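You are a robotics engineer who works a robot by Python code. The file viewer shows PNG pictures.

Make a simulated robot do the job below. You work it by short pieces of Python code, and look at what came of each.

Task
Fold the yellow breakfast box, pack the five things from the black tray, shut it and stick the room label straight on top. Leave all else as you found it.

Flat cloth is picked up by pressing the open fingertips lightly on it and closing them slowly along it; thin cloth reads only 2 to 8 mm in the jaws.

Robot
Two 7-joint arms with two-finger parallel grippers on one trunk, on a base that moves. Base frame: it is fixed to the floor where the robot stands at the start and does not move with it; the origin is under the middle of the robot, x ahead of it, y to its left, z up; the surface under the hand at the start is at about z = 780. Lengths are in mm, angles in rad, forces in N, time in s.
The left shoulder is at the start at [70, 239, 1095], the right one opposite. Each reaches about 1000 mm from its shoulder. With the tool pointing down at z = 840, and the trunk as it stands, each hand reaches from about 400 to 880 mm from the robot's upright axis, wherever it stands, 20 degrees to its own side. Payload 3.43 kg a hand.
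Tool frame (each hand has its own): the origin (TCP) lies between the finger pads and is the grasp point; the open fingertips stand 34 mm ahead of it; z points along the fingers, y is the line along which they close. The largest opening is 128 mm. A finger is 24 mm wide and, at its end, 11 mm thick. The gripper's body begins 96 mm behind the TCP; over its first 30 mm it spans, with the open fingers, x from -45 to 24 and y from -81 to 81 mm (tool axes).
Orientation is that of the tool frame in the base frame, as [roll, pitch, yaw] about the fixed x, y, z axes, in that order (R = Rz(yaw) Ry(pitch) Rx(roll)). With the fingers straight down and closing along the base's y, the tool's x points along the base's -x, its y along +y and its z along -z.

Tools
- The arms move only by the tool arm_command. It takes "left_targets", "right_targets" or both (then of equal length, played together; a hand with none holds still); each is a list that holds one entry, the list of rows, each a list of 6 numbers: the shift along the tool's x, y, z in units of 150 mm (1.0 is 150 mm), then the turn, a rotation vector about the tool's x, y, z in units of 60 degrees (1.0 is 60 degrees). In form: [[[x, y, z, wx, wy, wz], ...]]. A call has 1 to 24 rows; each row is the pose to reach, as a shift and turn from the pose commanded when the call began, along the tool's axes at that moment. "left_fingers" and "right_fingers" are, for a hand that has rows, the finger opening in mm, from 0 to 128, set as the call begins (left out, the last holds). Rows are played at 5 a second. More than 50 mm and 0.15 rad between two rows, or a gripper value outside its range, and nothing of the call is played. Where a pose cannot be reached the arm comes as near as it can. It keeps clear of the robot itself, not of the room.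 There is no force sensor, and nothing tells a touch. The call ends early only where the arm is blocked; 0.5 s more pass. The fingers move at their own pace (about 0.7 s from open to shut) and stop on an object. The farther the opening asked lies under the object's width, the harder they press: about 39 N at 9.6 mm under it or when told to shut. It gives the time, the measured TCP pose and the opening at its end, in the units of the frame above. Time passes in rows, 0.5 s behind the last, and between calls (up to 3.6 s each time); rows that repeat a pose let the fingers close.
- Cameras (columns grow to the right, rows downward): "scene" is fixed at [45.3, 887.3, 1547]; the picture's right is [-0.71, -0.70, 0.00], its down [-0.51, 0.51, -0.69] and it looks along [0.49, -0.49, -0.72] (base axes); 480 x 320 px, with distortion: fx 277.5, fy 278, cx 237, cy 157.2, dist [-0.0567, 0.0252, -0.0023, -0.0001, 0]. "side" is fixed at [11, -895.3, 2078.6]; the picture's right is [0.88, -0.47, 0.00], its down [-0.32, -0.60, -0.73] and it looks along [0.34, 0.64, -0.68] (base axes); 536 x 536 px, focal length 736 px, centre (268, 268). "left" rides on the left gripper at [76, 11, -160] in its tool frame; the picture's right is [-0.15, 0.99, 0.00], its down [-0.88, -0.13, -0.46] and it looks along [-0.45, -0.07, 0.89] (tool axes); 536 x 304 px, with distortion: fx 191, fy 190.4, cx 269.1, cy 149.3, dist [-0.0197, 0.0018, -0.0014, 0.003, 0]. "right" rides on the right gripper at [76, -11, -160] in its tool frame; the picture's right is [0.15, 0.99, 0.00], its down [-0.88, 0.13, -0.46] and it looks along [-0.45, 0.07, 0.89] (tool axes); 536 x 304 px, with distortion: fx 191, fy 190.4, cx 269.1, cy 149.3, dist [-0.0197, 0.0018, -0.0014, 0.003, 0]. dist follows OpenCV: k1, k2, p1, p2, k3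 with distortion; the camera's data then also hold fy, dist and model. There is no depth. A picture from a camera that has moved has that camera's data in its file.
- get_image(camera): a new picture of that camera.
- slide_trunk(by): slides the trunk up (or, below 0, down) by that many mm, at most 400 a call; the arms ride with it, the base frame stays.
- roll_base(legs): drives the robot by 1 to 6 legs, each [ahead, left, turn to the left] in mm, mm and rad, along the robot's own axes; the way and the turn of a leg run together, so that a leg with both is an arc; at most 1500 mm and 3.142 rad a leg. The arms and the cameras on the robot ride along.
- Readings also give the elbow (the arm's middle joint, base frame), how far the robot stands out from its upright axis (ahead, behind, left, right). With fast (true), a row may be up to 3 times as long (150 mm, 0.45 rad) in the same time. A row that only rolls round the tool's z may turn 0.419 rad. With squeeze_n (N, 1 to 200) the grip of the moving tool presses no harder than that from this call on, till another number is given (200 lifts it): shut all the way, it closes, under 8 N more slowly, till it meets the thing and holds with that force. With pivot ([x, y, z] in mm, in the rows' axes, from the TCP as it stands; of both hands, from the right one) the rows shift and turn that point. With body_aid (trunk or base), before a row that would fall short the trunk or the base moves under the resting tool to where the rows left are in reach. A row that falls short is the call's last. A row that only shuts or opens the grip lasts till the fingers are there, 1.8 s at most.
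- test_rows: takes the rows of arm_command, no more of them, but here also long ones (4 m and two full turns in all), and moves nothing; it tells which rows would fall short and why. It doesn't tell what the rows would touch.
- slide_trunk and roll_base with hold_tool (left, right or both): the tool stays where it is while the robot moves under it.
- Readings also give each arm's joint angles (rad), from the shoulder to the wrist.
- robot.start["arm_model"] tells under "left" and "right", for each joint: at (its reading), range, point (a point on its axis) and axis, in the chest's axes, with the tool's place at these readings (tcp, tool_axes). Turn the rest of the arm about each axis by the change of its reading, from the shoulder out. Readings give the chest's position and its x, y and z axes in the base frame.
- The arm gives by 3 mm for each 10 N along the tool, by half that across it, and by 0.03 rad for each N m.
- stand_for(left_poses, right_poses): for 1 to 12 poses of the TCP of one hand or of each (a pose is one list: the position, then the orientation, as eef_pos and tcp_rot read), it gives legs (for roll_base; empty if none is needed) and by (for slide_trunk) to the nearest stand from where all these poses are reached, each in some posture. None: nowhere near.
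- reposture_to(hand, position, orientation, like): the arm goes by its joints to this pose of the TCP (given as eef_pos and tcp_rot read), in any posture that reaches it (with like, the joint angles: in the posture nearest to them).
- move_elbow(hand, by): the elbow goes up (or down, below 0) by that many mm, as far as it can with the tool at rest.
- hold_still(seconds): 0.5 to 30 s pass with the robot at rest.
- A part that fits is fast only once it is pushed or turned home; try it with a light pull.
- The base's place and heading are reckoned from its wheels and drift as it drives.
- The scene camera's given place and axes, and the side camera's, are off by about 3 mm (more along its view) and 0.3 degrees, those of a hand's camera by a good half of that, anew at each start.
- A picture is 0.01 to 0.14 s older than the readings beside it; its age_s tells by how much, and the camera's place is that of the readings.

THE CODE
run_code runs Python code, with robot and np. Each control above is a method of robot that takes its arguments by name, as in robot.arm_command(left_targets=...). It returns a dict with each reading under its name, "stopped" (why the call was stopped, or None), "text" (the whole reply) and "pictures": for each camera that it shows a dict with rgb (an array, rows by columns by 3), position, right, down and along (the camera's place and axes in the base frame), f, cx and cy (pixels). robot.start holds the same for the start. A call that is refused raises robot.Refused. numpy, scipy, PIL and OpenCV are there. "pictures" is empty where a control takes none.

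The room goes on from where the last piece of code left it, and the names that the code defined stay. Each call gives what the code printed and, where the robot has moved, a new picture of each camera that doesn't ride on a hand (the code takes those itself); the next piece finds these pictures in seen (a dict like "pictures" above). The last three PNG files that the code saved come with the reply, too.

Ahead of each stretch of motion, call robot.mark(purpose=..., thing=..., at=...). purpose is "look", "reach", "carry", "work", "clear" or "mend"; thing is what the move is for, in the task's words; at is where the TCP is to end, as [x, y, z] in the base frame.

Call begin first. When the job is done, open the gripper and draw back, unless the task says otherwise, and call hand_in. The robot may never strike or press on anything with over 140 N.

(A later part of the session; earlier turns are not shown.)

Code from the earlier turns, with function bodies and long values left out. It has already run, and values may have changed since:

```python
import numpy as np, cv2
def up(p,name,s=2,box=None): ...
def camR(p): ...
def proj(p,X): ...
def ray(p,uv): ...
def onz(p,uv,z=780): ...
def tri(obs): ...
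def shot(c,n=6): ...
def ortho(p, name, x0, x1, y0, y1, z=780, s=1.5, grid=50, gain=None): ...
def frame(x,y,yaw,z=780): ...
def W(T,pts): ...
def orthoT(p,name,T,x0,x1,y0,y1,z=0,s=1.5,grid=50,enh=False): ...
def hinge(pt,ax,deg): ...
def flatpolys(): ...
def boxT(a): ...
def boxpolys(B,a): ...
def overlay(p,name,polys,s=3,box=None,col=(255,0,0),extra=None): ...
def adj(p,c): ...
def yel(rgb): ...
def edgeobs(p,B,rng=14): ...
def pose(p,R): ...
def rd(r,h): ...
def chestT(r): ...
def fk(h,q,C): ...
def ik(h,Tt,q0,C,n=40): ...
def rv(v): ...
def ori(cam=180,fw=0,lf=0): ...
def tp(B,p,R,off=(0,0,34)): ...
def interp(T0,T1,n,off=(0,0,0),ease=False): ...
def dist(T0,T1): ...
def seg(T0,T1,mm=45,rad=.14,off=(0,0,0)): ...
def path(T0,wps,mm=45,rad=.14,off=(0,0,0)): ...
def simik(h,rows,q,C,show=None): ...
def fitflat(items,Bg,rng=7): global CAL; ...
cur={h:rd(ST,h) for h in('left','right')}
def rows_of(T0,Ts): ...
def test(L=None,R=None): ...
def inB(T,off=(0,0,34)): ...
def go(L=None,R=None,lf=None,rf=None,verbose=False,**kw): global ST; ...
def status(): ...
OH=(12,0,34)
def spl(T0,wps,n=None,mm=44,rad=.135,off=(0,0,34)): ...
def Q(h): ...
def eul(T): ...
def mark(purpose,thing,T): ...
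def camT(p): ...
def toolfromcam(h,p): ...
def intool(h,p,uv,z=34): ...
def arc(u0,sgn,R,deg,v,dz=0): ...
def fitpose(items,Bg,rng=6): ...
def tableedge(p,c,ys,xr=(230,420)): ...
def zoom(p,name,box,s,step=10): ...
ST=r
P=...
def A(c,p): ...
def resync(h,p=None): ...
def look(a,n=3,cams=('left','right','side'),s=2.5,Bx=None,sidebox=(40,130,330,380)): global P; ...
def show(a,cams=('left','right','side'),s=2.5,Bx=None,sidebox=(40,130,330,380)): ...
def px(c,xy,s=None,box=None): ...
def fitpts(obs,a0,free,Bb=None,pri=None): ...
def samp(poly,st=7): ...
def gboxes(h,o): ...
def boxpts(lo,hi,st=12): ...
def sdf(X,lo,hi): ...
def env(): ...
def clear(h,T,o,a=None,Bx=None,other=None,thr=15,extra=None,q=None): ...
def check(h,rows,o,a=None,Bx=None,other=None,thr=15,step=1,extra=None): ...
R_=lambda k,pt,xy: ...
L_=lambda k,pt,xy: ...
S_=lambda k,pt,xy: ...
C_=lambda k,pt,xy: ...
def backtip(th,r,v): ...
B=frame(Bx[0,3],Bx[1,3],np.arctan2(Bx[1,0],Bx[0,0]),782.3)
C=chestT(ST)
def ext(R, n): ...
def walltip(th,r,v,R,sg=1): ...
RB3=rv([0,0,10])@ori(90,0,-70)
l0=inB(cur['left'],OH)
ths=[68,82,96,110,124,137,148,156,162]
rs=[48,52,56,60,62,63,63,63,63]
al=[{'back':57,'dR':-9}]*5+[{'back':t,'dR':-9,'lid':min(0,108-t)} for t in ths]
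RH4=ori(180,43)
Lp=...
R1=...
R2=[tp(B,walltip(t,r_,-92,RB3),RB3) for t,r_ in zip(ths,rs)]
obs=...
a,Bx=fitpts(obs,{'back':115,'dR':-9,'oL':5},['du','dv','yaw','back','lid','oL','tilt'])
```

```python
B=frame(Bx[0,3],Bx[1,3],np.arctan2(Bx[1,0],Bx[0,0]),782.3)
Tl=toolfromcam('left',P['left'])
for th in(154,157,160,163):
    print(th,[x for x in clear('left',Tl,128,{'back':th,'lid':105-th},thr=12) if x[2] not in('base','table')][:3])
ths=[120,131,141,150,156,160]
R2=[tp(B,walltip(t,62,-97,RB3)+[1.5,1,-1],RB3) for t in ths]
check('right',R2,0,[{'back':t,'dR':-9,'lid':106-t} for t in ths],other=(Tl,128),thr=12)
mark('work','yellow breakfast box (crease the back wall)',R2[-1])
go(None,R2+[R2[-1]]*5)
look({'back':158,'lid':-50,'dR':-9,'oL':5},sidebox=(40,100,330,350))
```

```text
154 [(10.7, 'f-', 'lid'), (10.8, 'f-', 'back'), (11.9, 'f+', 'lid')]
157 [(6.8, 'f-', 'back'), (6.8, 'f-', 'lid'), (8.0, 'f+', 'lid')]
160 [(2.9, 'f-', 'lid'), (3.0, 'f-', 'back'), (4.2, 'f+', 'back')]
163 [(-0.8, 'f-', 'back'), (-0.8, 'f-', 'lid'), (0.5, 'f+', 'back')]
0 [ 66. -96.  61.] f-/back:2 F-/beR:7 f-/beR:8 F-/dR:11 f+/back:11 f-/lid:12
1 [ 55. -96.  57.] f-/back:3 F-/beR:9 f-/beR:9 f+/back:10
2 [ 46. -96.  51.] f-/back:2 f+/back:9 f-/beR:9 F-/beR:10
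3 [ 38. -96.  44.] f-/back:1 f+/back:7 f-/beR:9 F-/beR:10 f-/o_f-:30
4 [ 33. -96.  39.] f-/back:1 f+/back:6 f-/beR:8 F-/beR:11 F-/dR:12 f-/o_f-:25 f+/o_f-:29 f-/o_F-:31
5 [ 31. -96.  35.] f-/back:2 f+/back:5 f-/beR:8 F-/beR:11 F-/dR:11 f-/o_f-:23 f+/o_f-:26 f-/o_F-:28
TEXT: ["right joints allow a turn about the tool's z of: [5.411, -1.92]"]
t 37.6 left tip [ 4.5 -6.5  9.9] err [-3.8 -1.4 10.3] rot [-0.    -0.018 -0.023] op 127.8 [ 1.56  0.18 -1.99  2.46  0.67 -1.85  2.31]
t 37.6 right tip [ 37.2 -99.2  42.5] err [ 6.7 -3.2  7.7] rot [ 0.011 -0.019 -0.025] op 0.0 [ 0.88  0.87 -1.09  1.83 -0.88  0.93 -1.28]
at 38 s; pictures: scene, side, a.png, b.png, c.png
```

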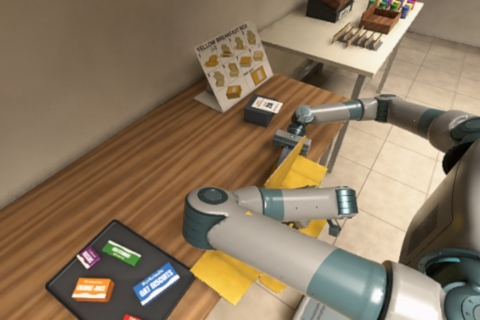

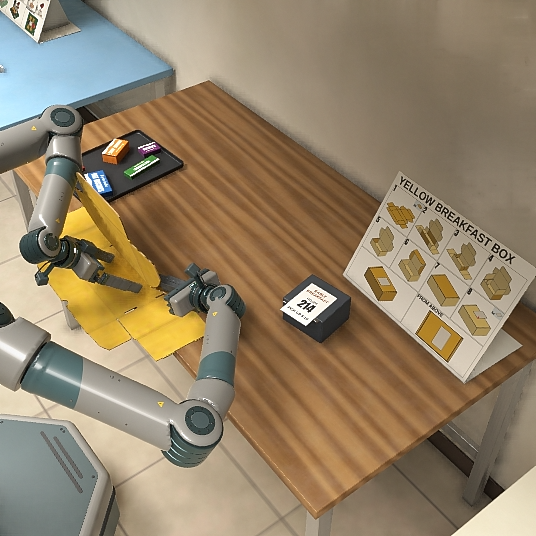

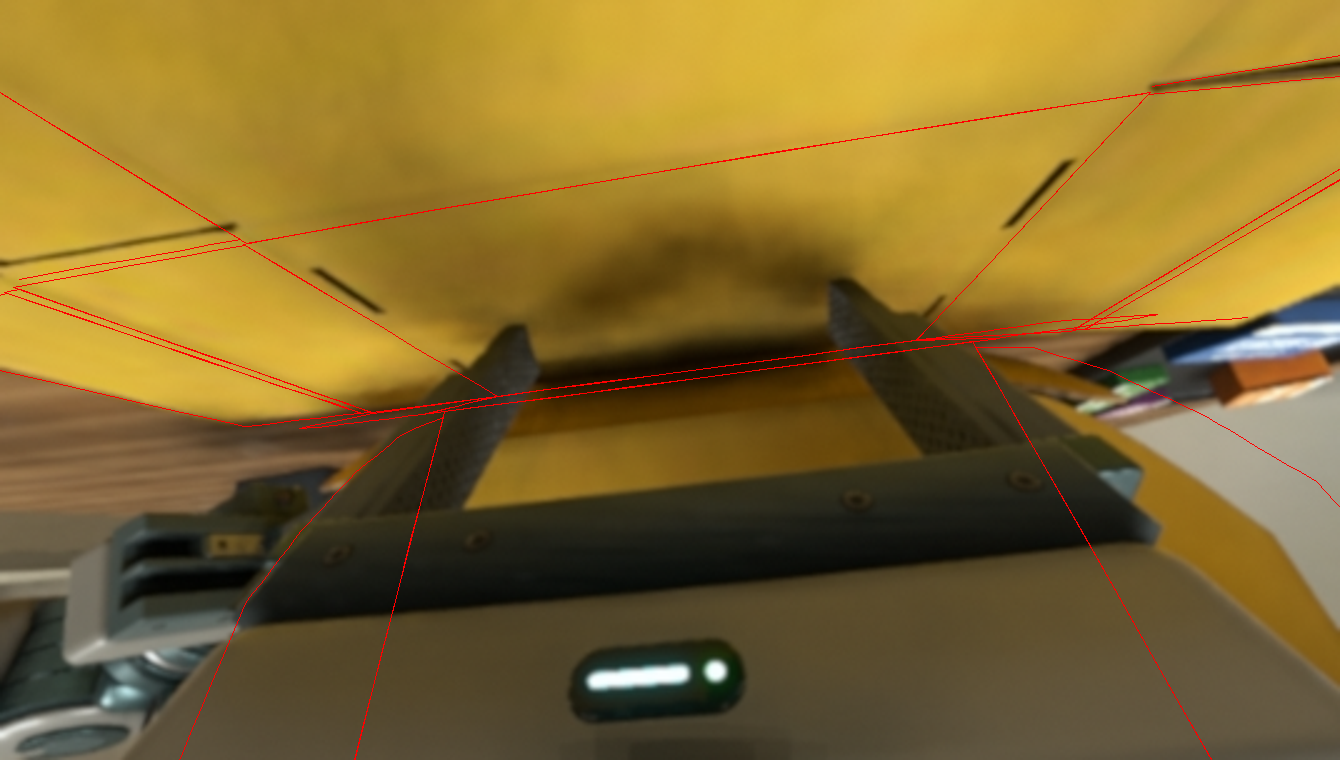

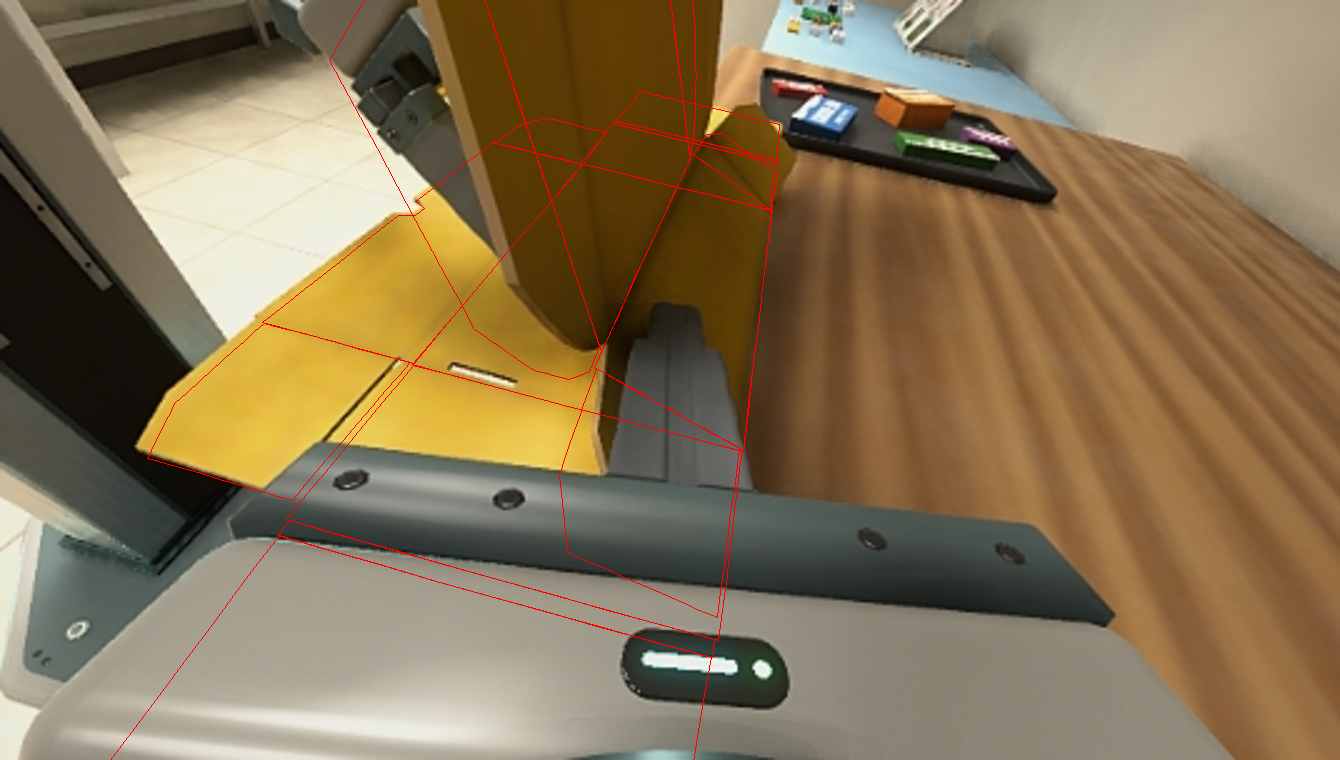

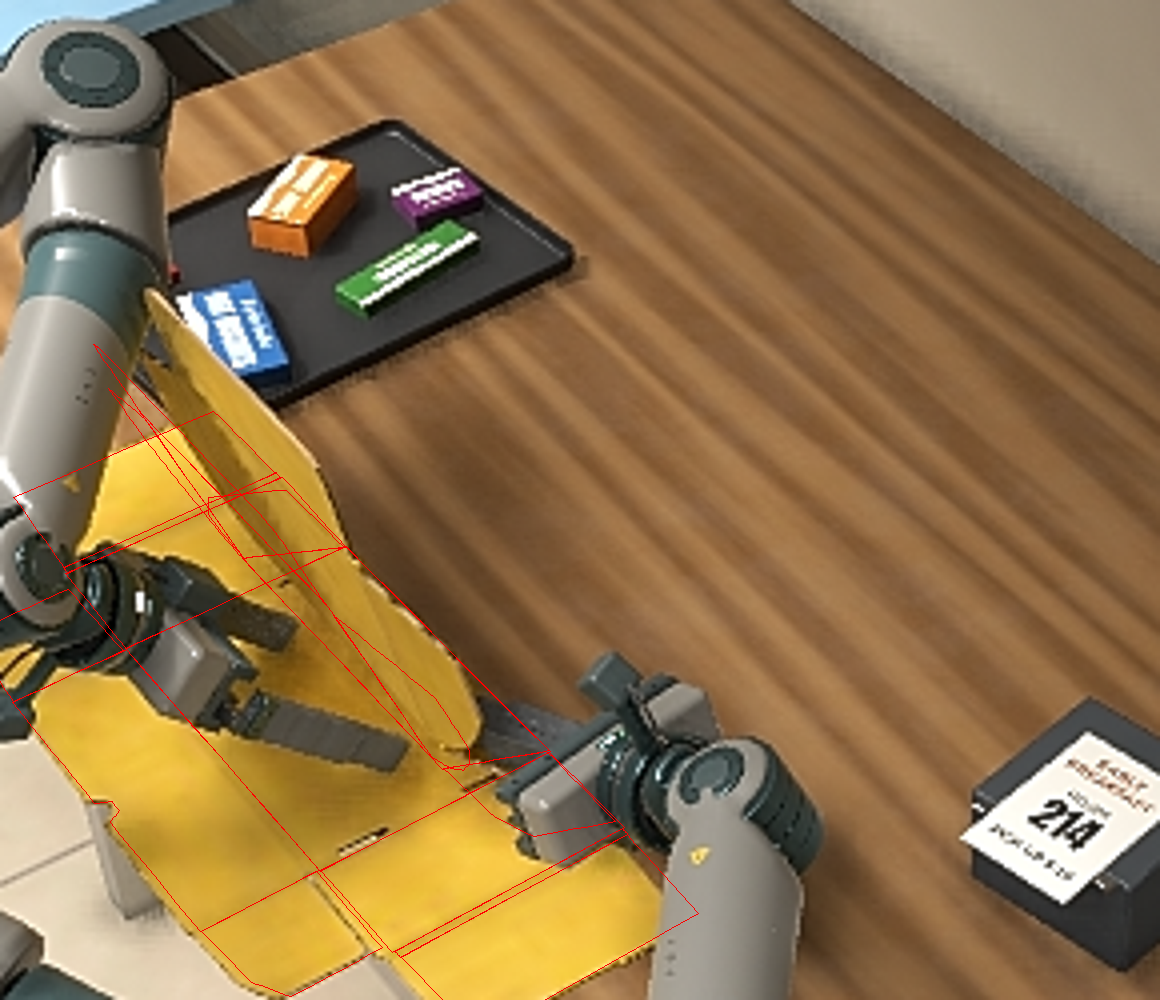

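```python
obs=[S_('base',(-43.5,-120),(363,841)),R_('base',(-83,-125),(399,359)),R_('base',(-43.5,-120),(483,375)),R_('feR',(-145,-201),(136,446)),R_('dR',(234,-188),(510,284)),R_('back',(162,-124),(605,346)),R_('back',(162,124),(705,141)),
 L_('base',(-83,-125),(236,226)),L_('base',(-83,125),(1150,88)),L_('iR',(76,-293.5),(240,421)),L_('base',(-43.5,-120),(347,289)),L_('base',(-43.5,120),(1041,192)),R_('beL',(145,201),(757,103)),S_('lid',(322,-115),(363,573))]
a,Bx=fitpts(obs,{'back':147,'dR':-9,'oL':5,'lid':-40},['du','dv','yaw','back','lid','beL'])
show(a,Bx=Bx,sidebox=(40,100,330,350))
```

```text
{'du': np.float64(-2.5), 'dv': np.float64(-0.3), 'yaw': np.float64(-1.2), 'back': np.float64(145.6), 'lid': np.float64(-44.2), 'beL': np.float64(-19.6)} res [ 0.2 -0.1  1.6  0.3  0.5 -0.3  1.3  0.7  0.   0.4 -1.  -0.4  0.6 -1.7 -3.2  2.1  3.7  0.2 -4.5  1.3 -0.3  2.4 -0.   1.6 -0.3 -0.4 -1.3 -1.7]
at 38 s; pictures: a.png, b.png, c.png
```

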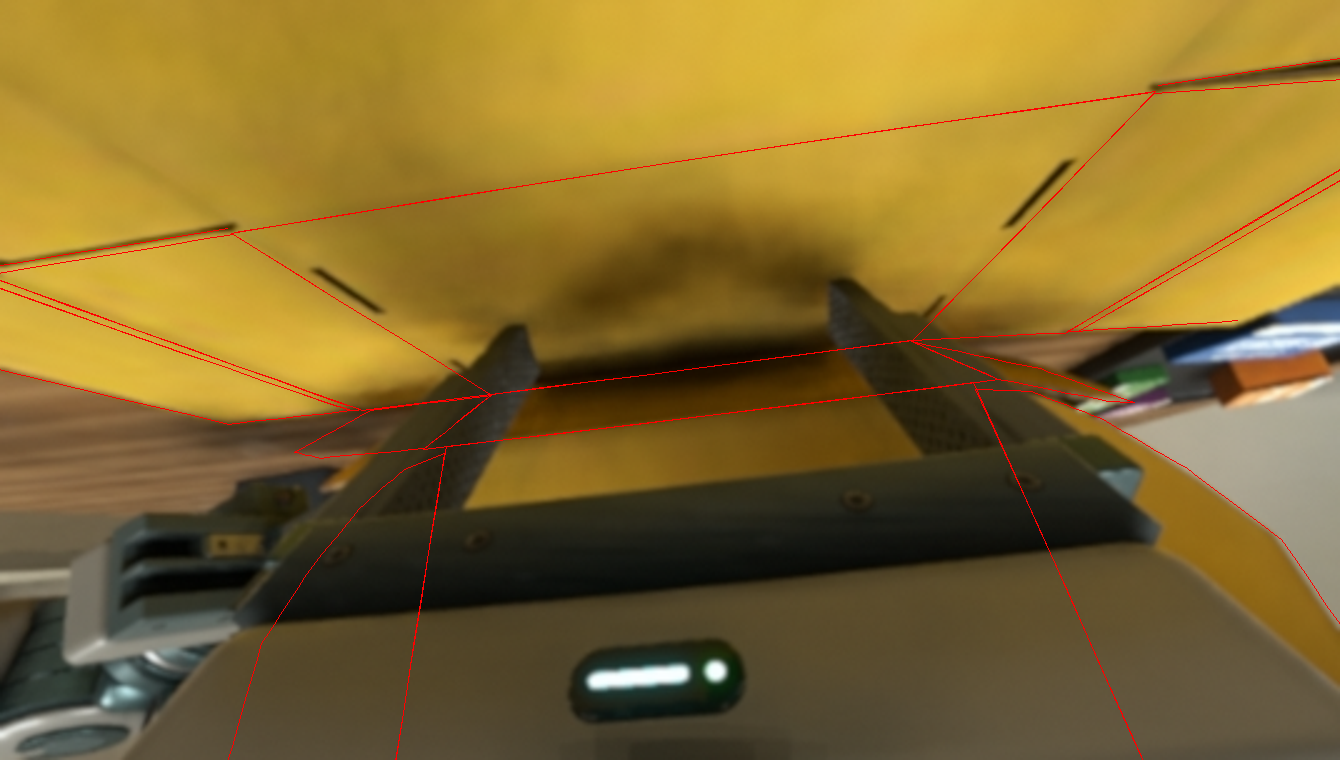

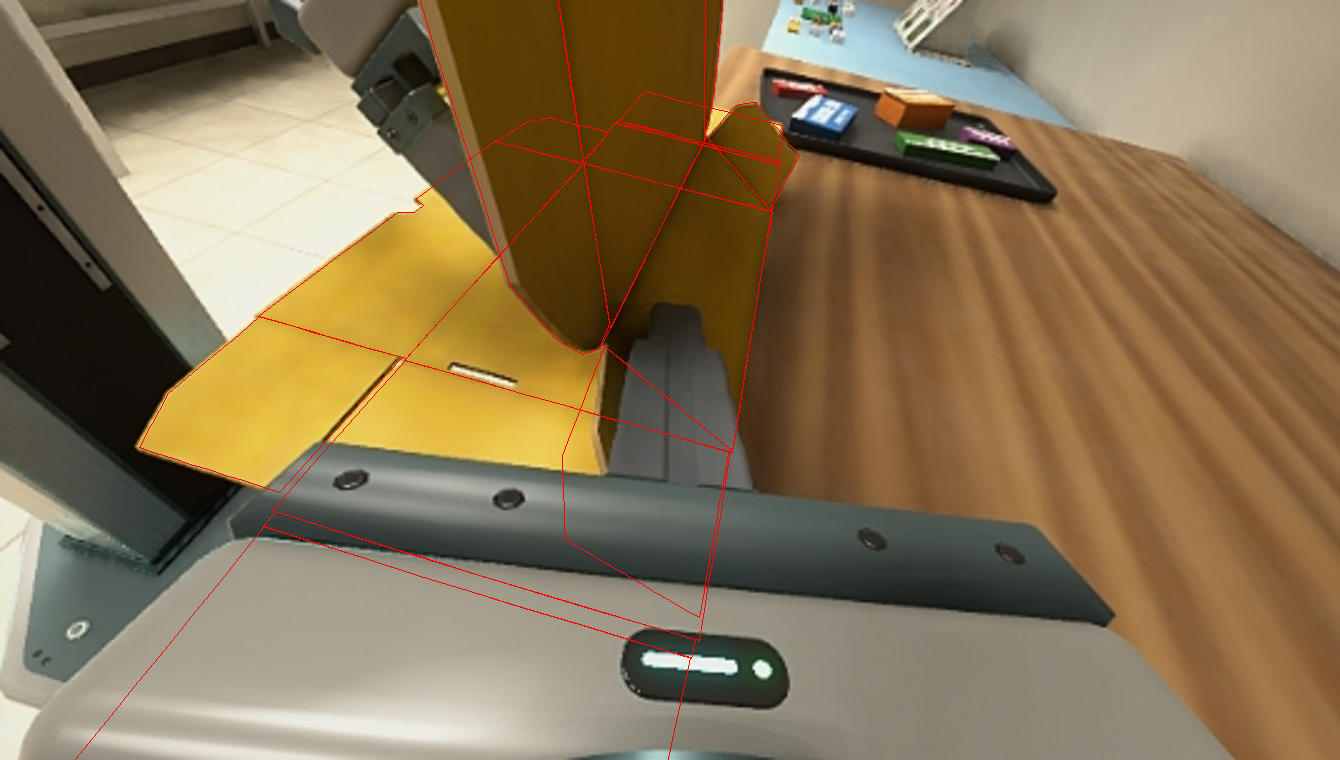

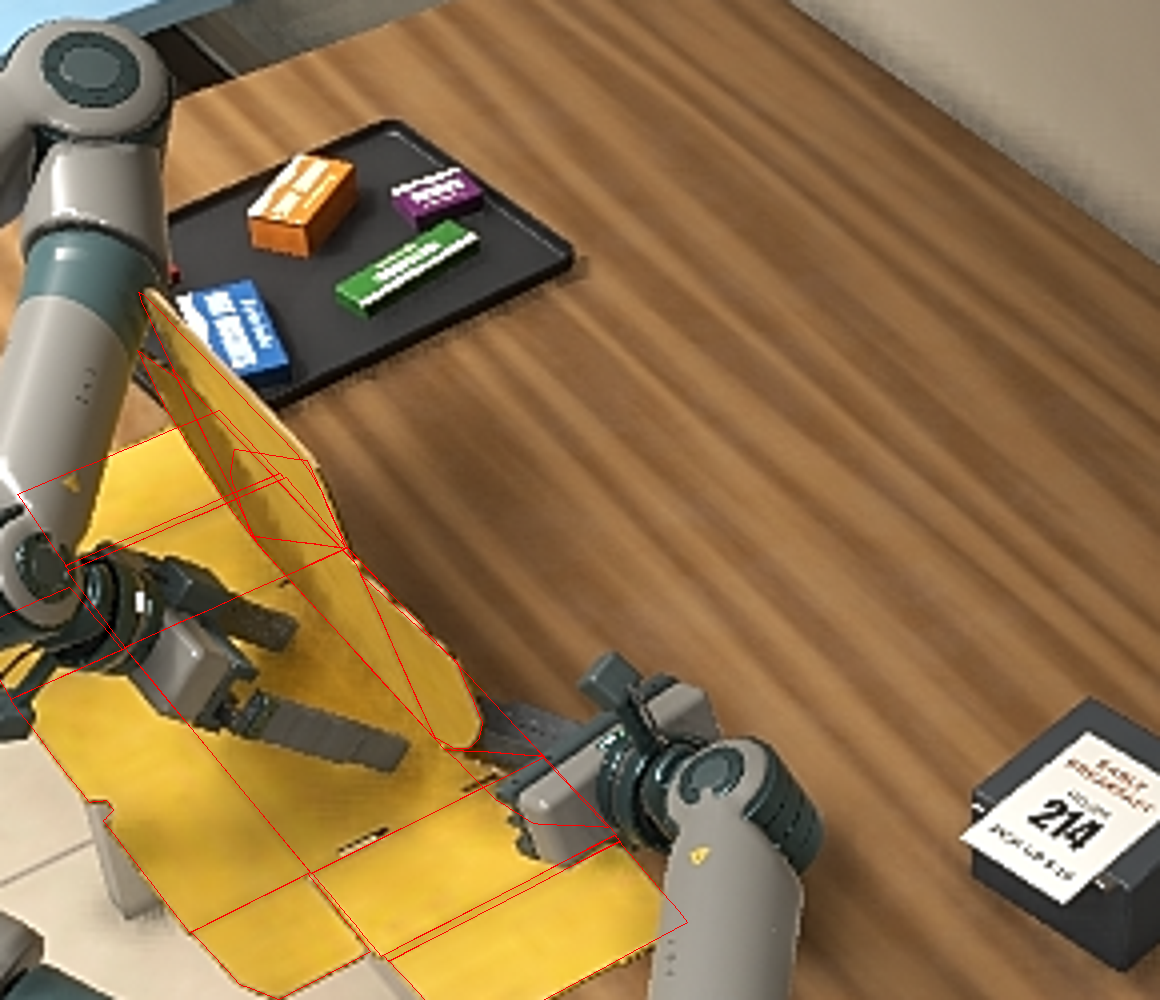

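```python
B=frame(Bx[0,3],Bx[1,3],np.arctan2(Bx[1,0],Bx[0,0]),782.3)
R2=[tp(B,walltip(t,r_,-100,RB3),RB3) for t,r_ in((142,62),(125,60),(105,57),(85,53),(68,50))]+[tp(B,[136,-125,38],rv([0,0,5])@ori(90,0,-66)),tp(B,[142,-158,40],ori(90,0,-62))]
check('right',R2[-3:],0,{'back':72,'lid':-20,'dR':-9,'beR':-5},thr=12)
mark('clear','yellow breakfast box (back wall)',R2[-1])
go(None,R2)
look({'back':75,'lid':-15,'dR':-9,'oL':5},sidebox=(40,100,330,350))
```

```text
0 [ 116. -100.   40.] F-/beR:-1 f-/back:5 f-/beR:6 F-/back:6
1 [ 136. -125.   38.] 
2 [ 142. -158.   40.] 
TEXT: ["right joints allow a turn about the tool's z of: [5.061, -1.92]"]
t 39.6 left tip [ 7.1 -6.1  9.9] err [-3.8 -1.6 10.3] rot [ 0.    -0.018 -0.021] op 127.8 [ 1.56  0.18 -1.99  2.46  0.67 -1.85  2.31]
t 39.6 right tip [ 139.3 -159.8   44.7] err [-2.7 -1.8  4.7] rot [ 0.006 -0.002 -0.003] op 0.0 [ 1.02  0.88 -1.12  1.64 -0.95  0.99 -1.18]
at 40 s; pictures: scene, side, a.png, b.png, c.png
```

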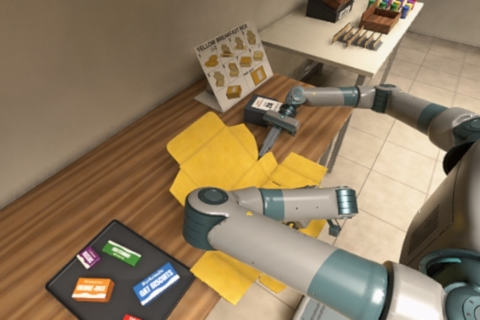

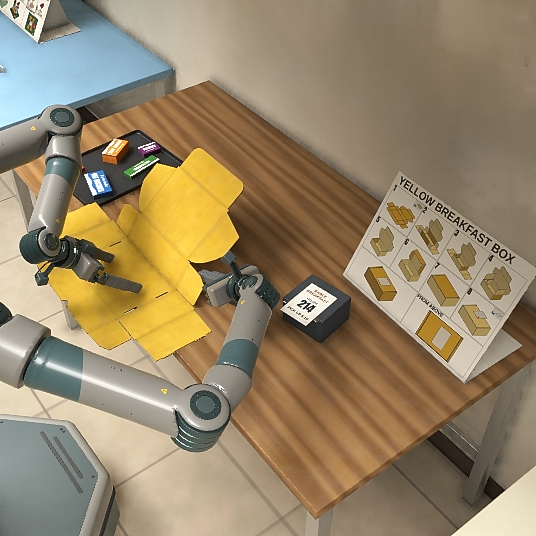

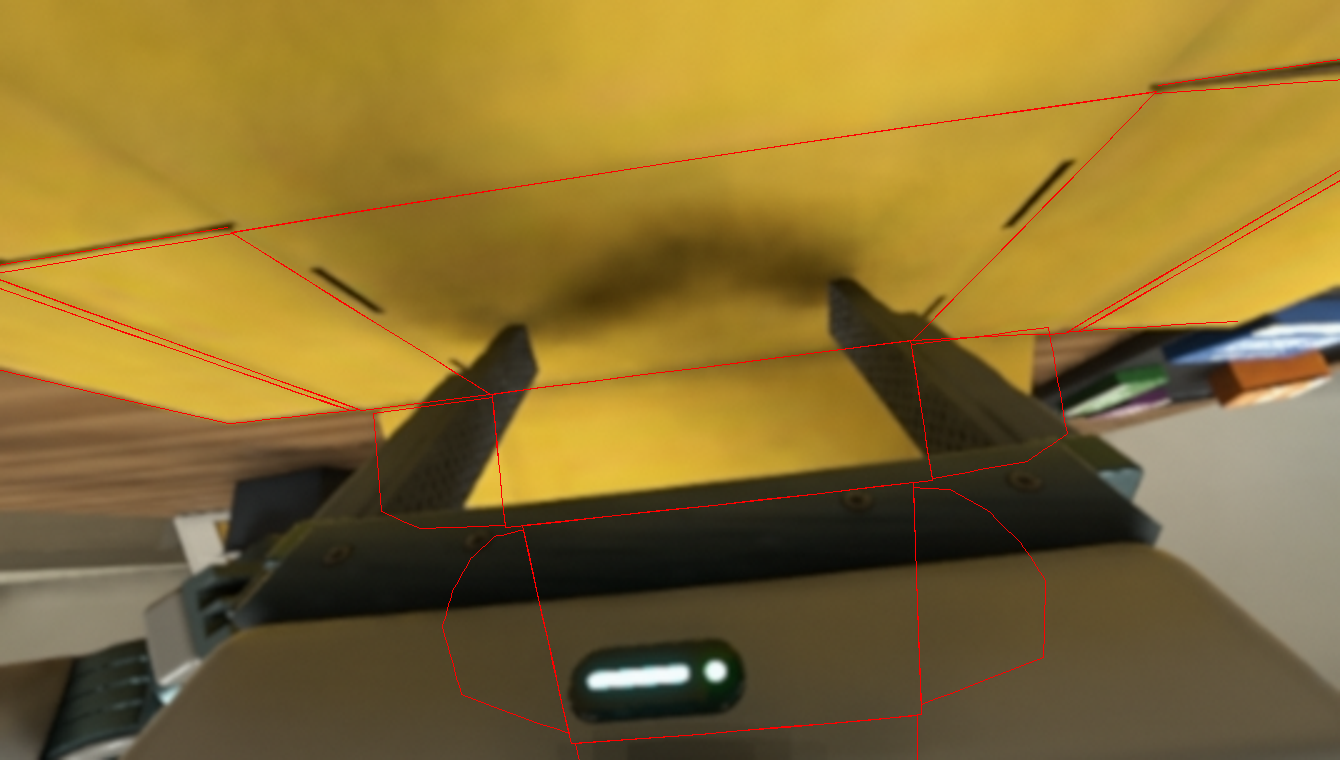

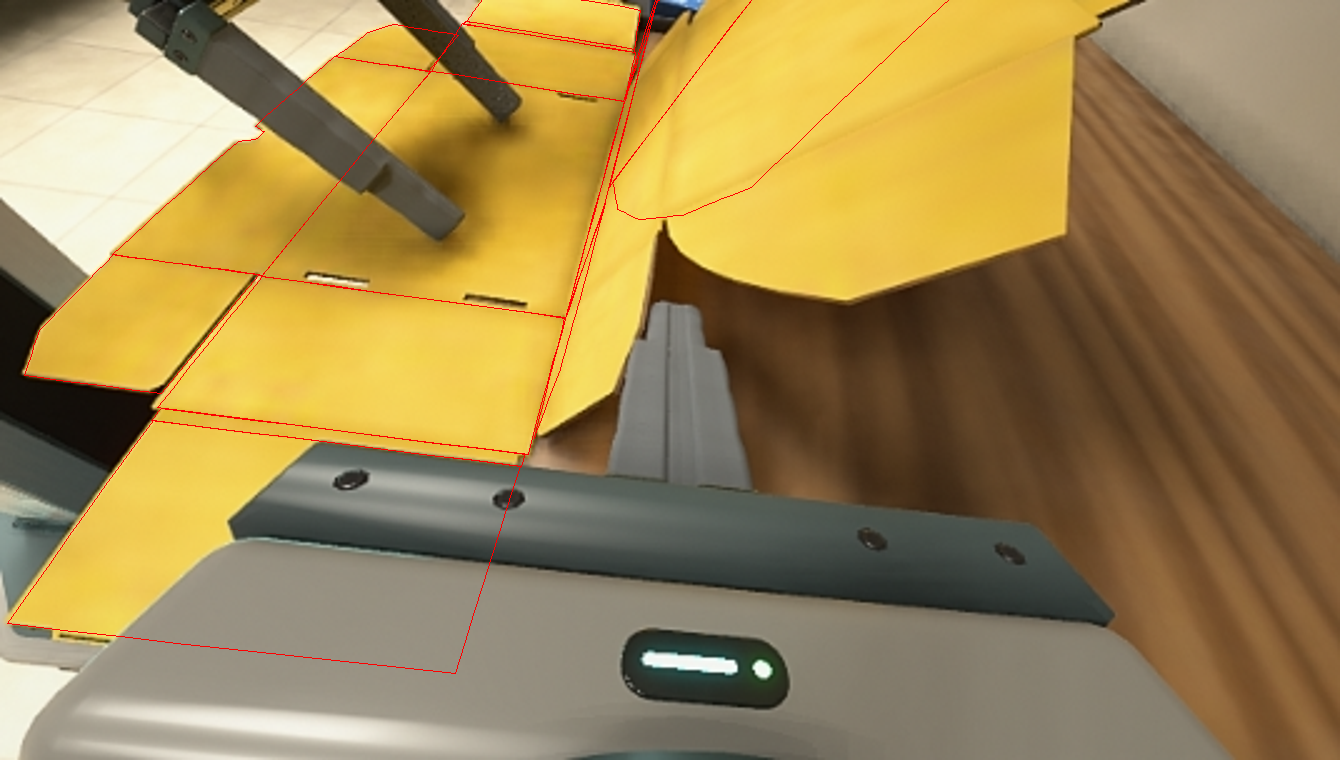

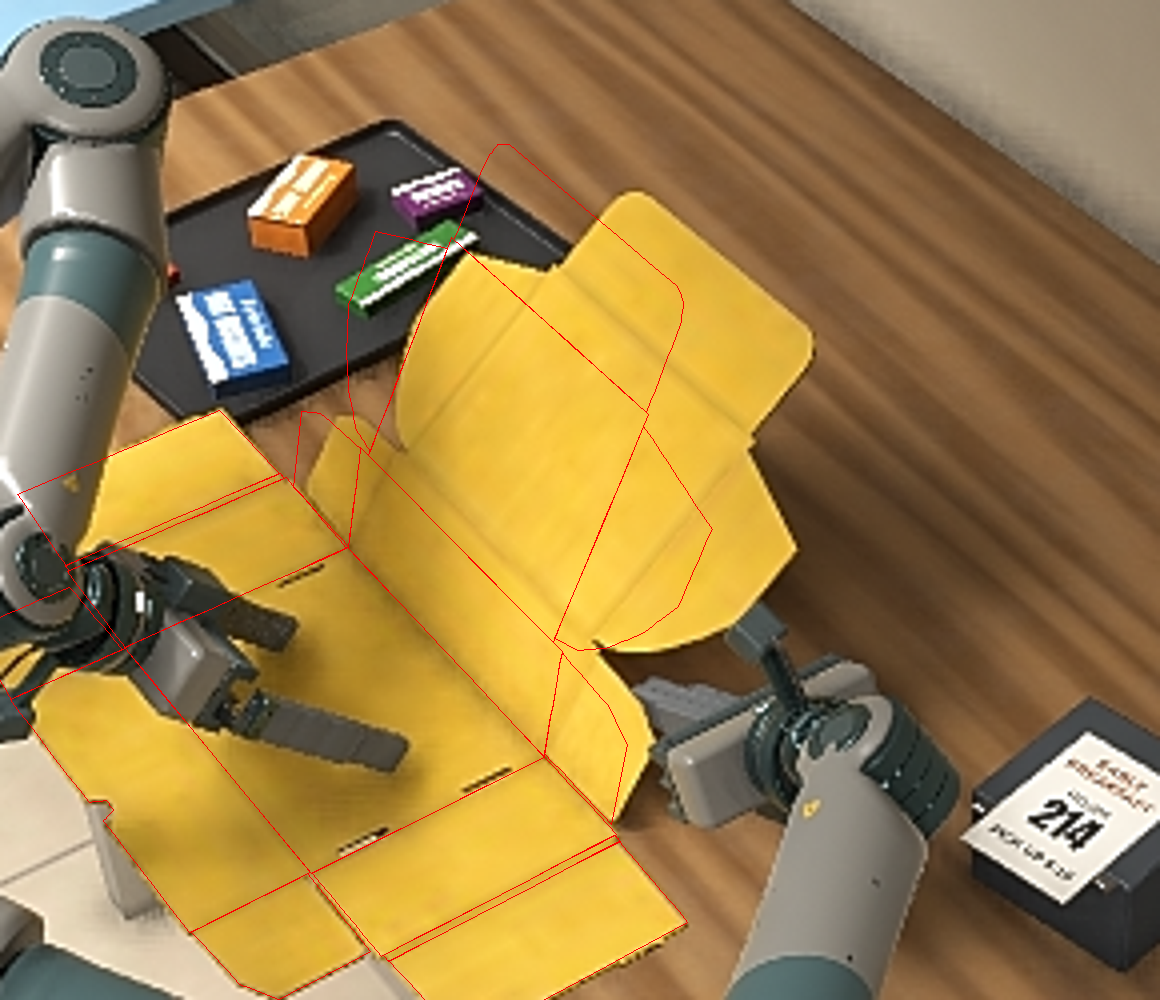

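```python
obs=[S_('iR',(76,-293.5),(687,923)),S_('dL',(290,188),(468,253)),S_('dR',(290,-188),(797,547)),S_('lid',(322,-115),(753,443)),S_('lid',(322,115),(555,267)),S_('beR',(84.5,-201),(616,823)),S_('beR',(145,-201),(653,756)),S_('beL',(145,201),(338,416)),S_('lid',(163,-114),(597,643)),
 R_('dR',(290,-188),(1066,234)),R_('dR',(234,-188),(850,300)),R_('base',(-83,-125),(256,274)),R_('lid',(163,-114),(665,221)),R_('beR',(84.5,-201),(540,435)),R_('beR',(145,-201),(612,391)),R_('iR',(-76,-293.5),(8,623)),R_('lid',(322,-115),(1099,21))]
a,Bx=fitpts(obs,{'back':55,'lid':-10,'oL':5},['du','dv','yaw','back','lid','dR','beR','beL'])
show(a,Bx=Bx,sidebox=(40,100,330,350))
print(clear('right',toolfromcam('right',P['right']),0,a,Bx))
zoom(P['right'],'a.png',(200,80,320,190),9)
```

```text
{'du': np.float64(-0.7), 'dv': np.float64(0.2), 'yaw': np.float64(-0.1), 'back': np.float64(55.0), 'lid': np.float64(-17.0), 'dR': np.float64(-8.5), 'beR': np.float64(-0.6), 'beL': np.float64(-5.5)} res [-0.2  0.1 -0.5 -0.4 -0.1  0.3 -0.3 -0.8 -0.5 -0.6 -0.9  0.5  0.6 -3.3  0.1 -0.6 -1.8 -0.9  0.6 -0.1  1.1 -0.1  1.   0.6 -0.7 -1.1 -2.   1.8  0.7  0.  -1.6
 -0.5 -0.1  0.5]
[(-0.0, 'F-', 'beR'), (0.6, 'f-', 'beR'), (11.6, 'f+', 'beR')]
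at 40 s; pictures: b.png, c.png, a.png
```

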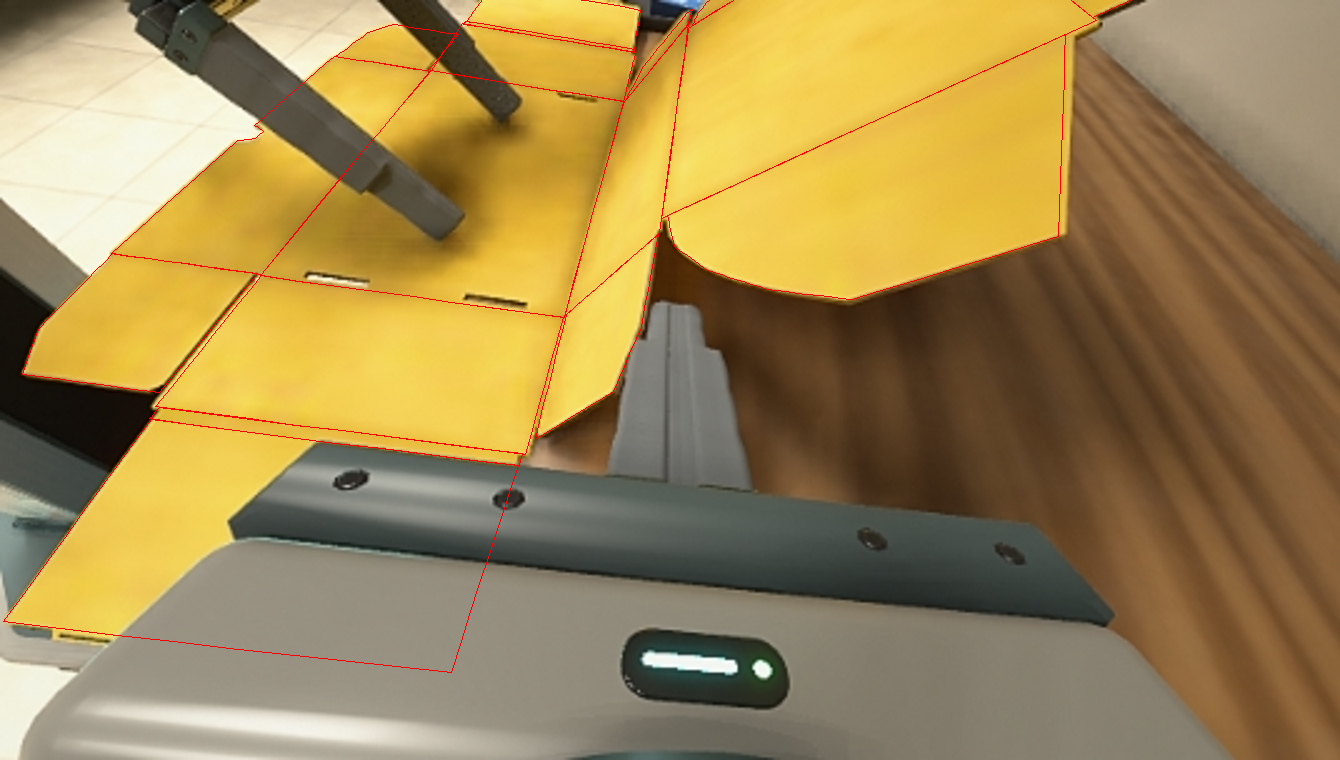

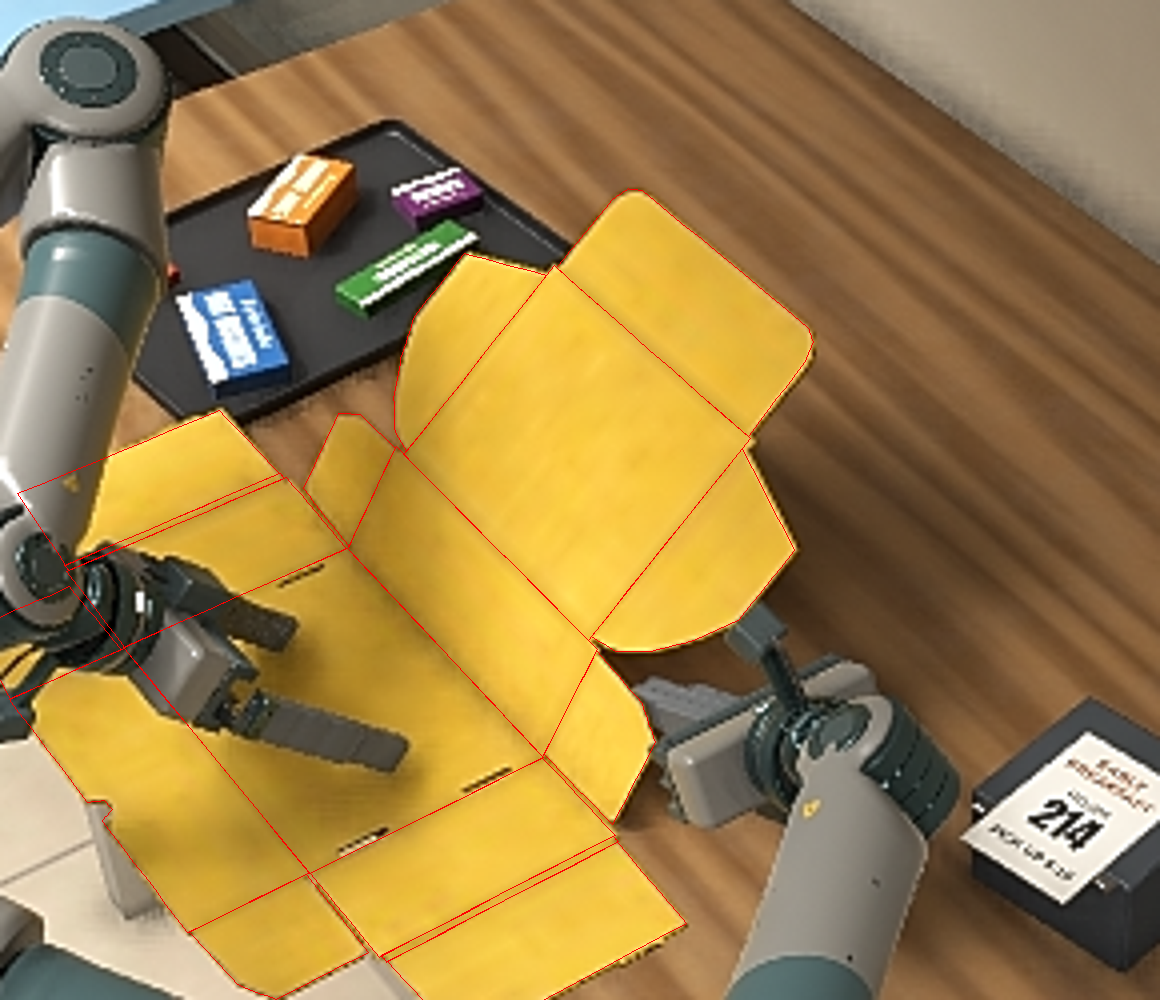

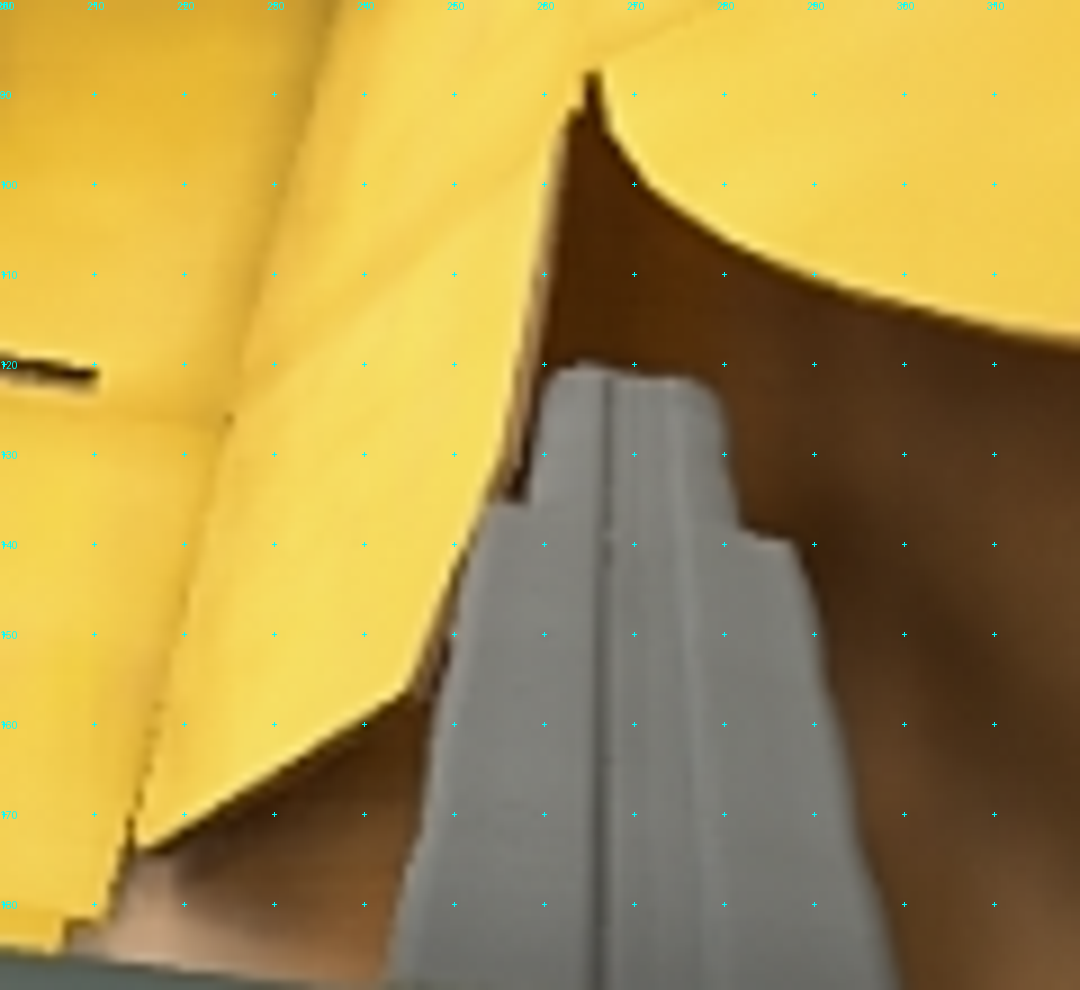

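```python
B=frame(Bx[0,3],Bx[1,3],np.arctan2(Bx[1,0],Bx[0,0]),782.3)
RB2=ori(90,0,-62)
Rp=[tp(B,p_,RB2) for p_ in([114,-166,47],[86,-166,54],[63,-150,58],[55,-124,59],[57,-96,59])]
check('right',Rp,0,[{'back':t,'lid':-17,'dR':-9,'beR':e} for t,e in((65,15),(68,40),(65,65),(58,92),(52,122))],other=(rd(ST,'left'),128),thr=12)
mark('work','yellow breakfast box (crease the right back ear)',Rp[-1])
go(None,Rp)
look({'back':52,'lid':-17,'dR':-9,'oL':5,'beR':122,'beL':-5},sidebox=(40,100,330,350))
```

```text
0 [ 114. -166.   47.] F-/beR:3 f-/beR:4
1 [  86. -166.   54.] f-/beR:-0 f+/beR:8 F-/beR:11
2 [  63. -150.   58.] f-/beR:-3 f+/beR:1
3 [  55. -124.   59.] f+/beR:-3 f-/beR:-2
4 [ 57. -96.  59.] f+/beR:-0 f-/beR:4
TEXT: ["right joints allow a turn about the tool's z of: [5.236, -2.269]"]
t 41.2 left tip [ 6.8 -3.7  8. ] err [-4.8  1.1  8.3] rot [ 0.    -0.019 -0.01 ] op 127.5 [ 1.56  0.18 -1.99  2.45  0.68 -1.86  2.31]
t 41.2 right tip [ 55.8 -96.4  61.5] err [-1.2 -0.4  2.5] rot [ 0.005 -0.003  0.002] op 0.0 [ 1.03  0.93 -1.21  1.98 -1.13  0.76 -0.89]
at 41 s; pictures: scene, side, a.png, b.png, c.png
```

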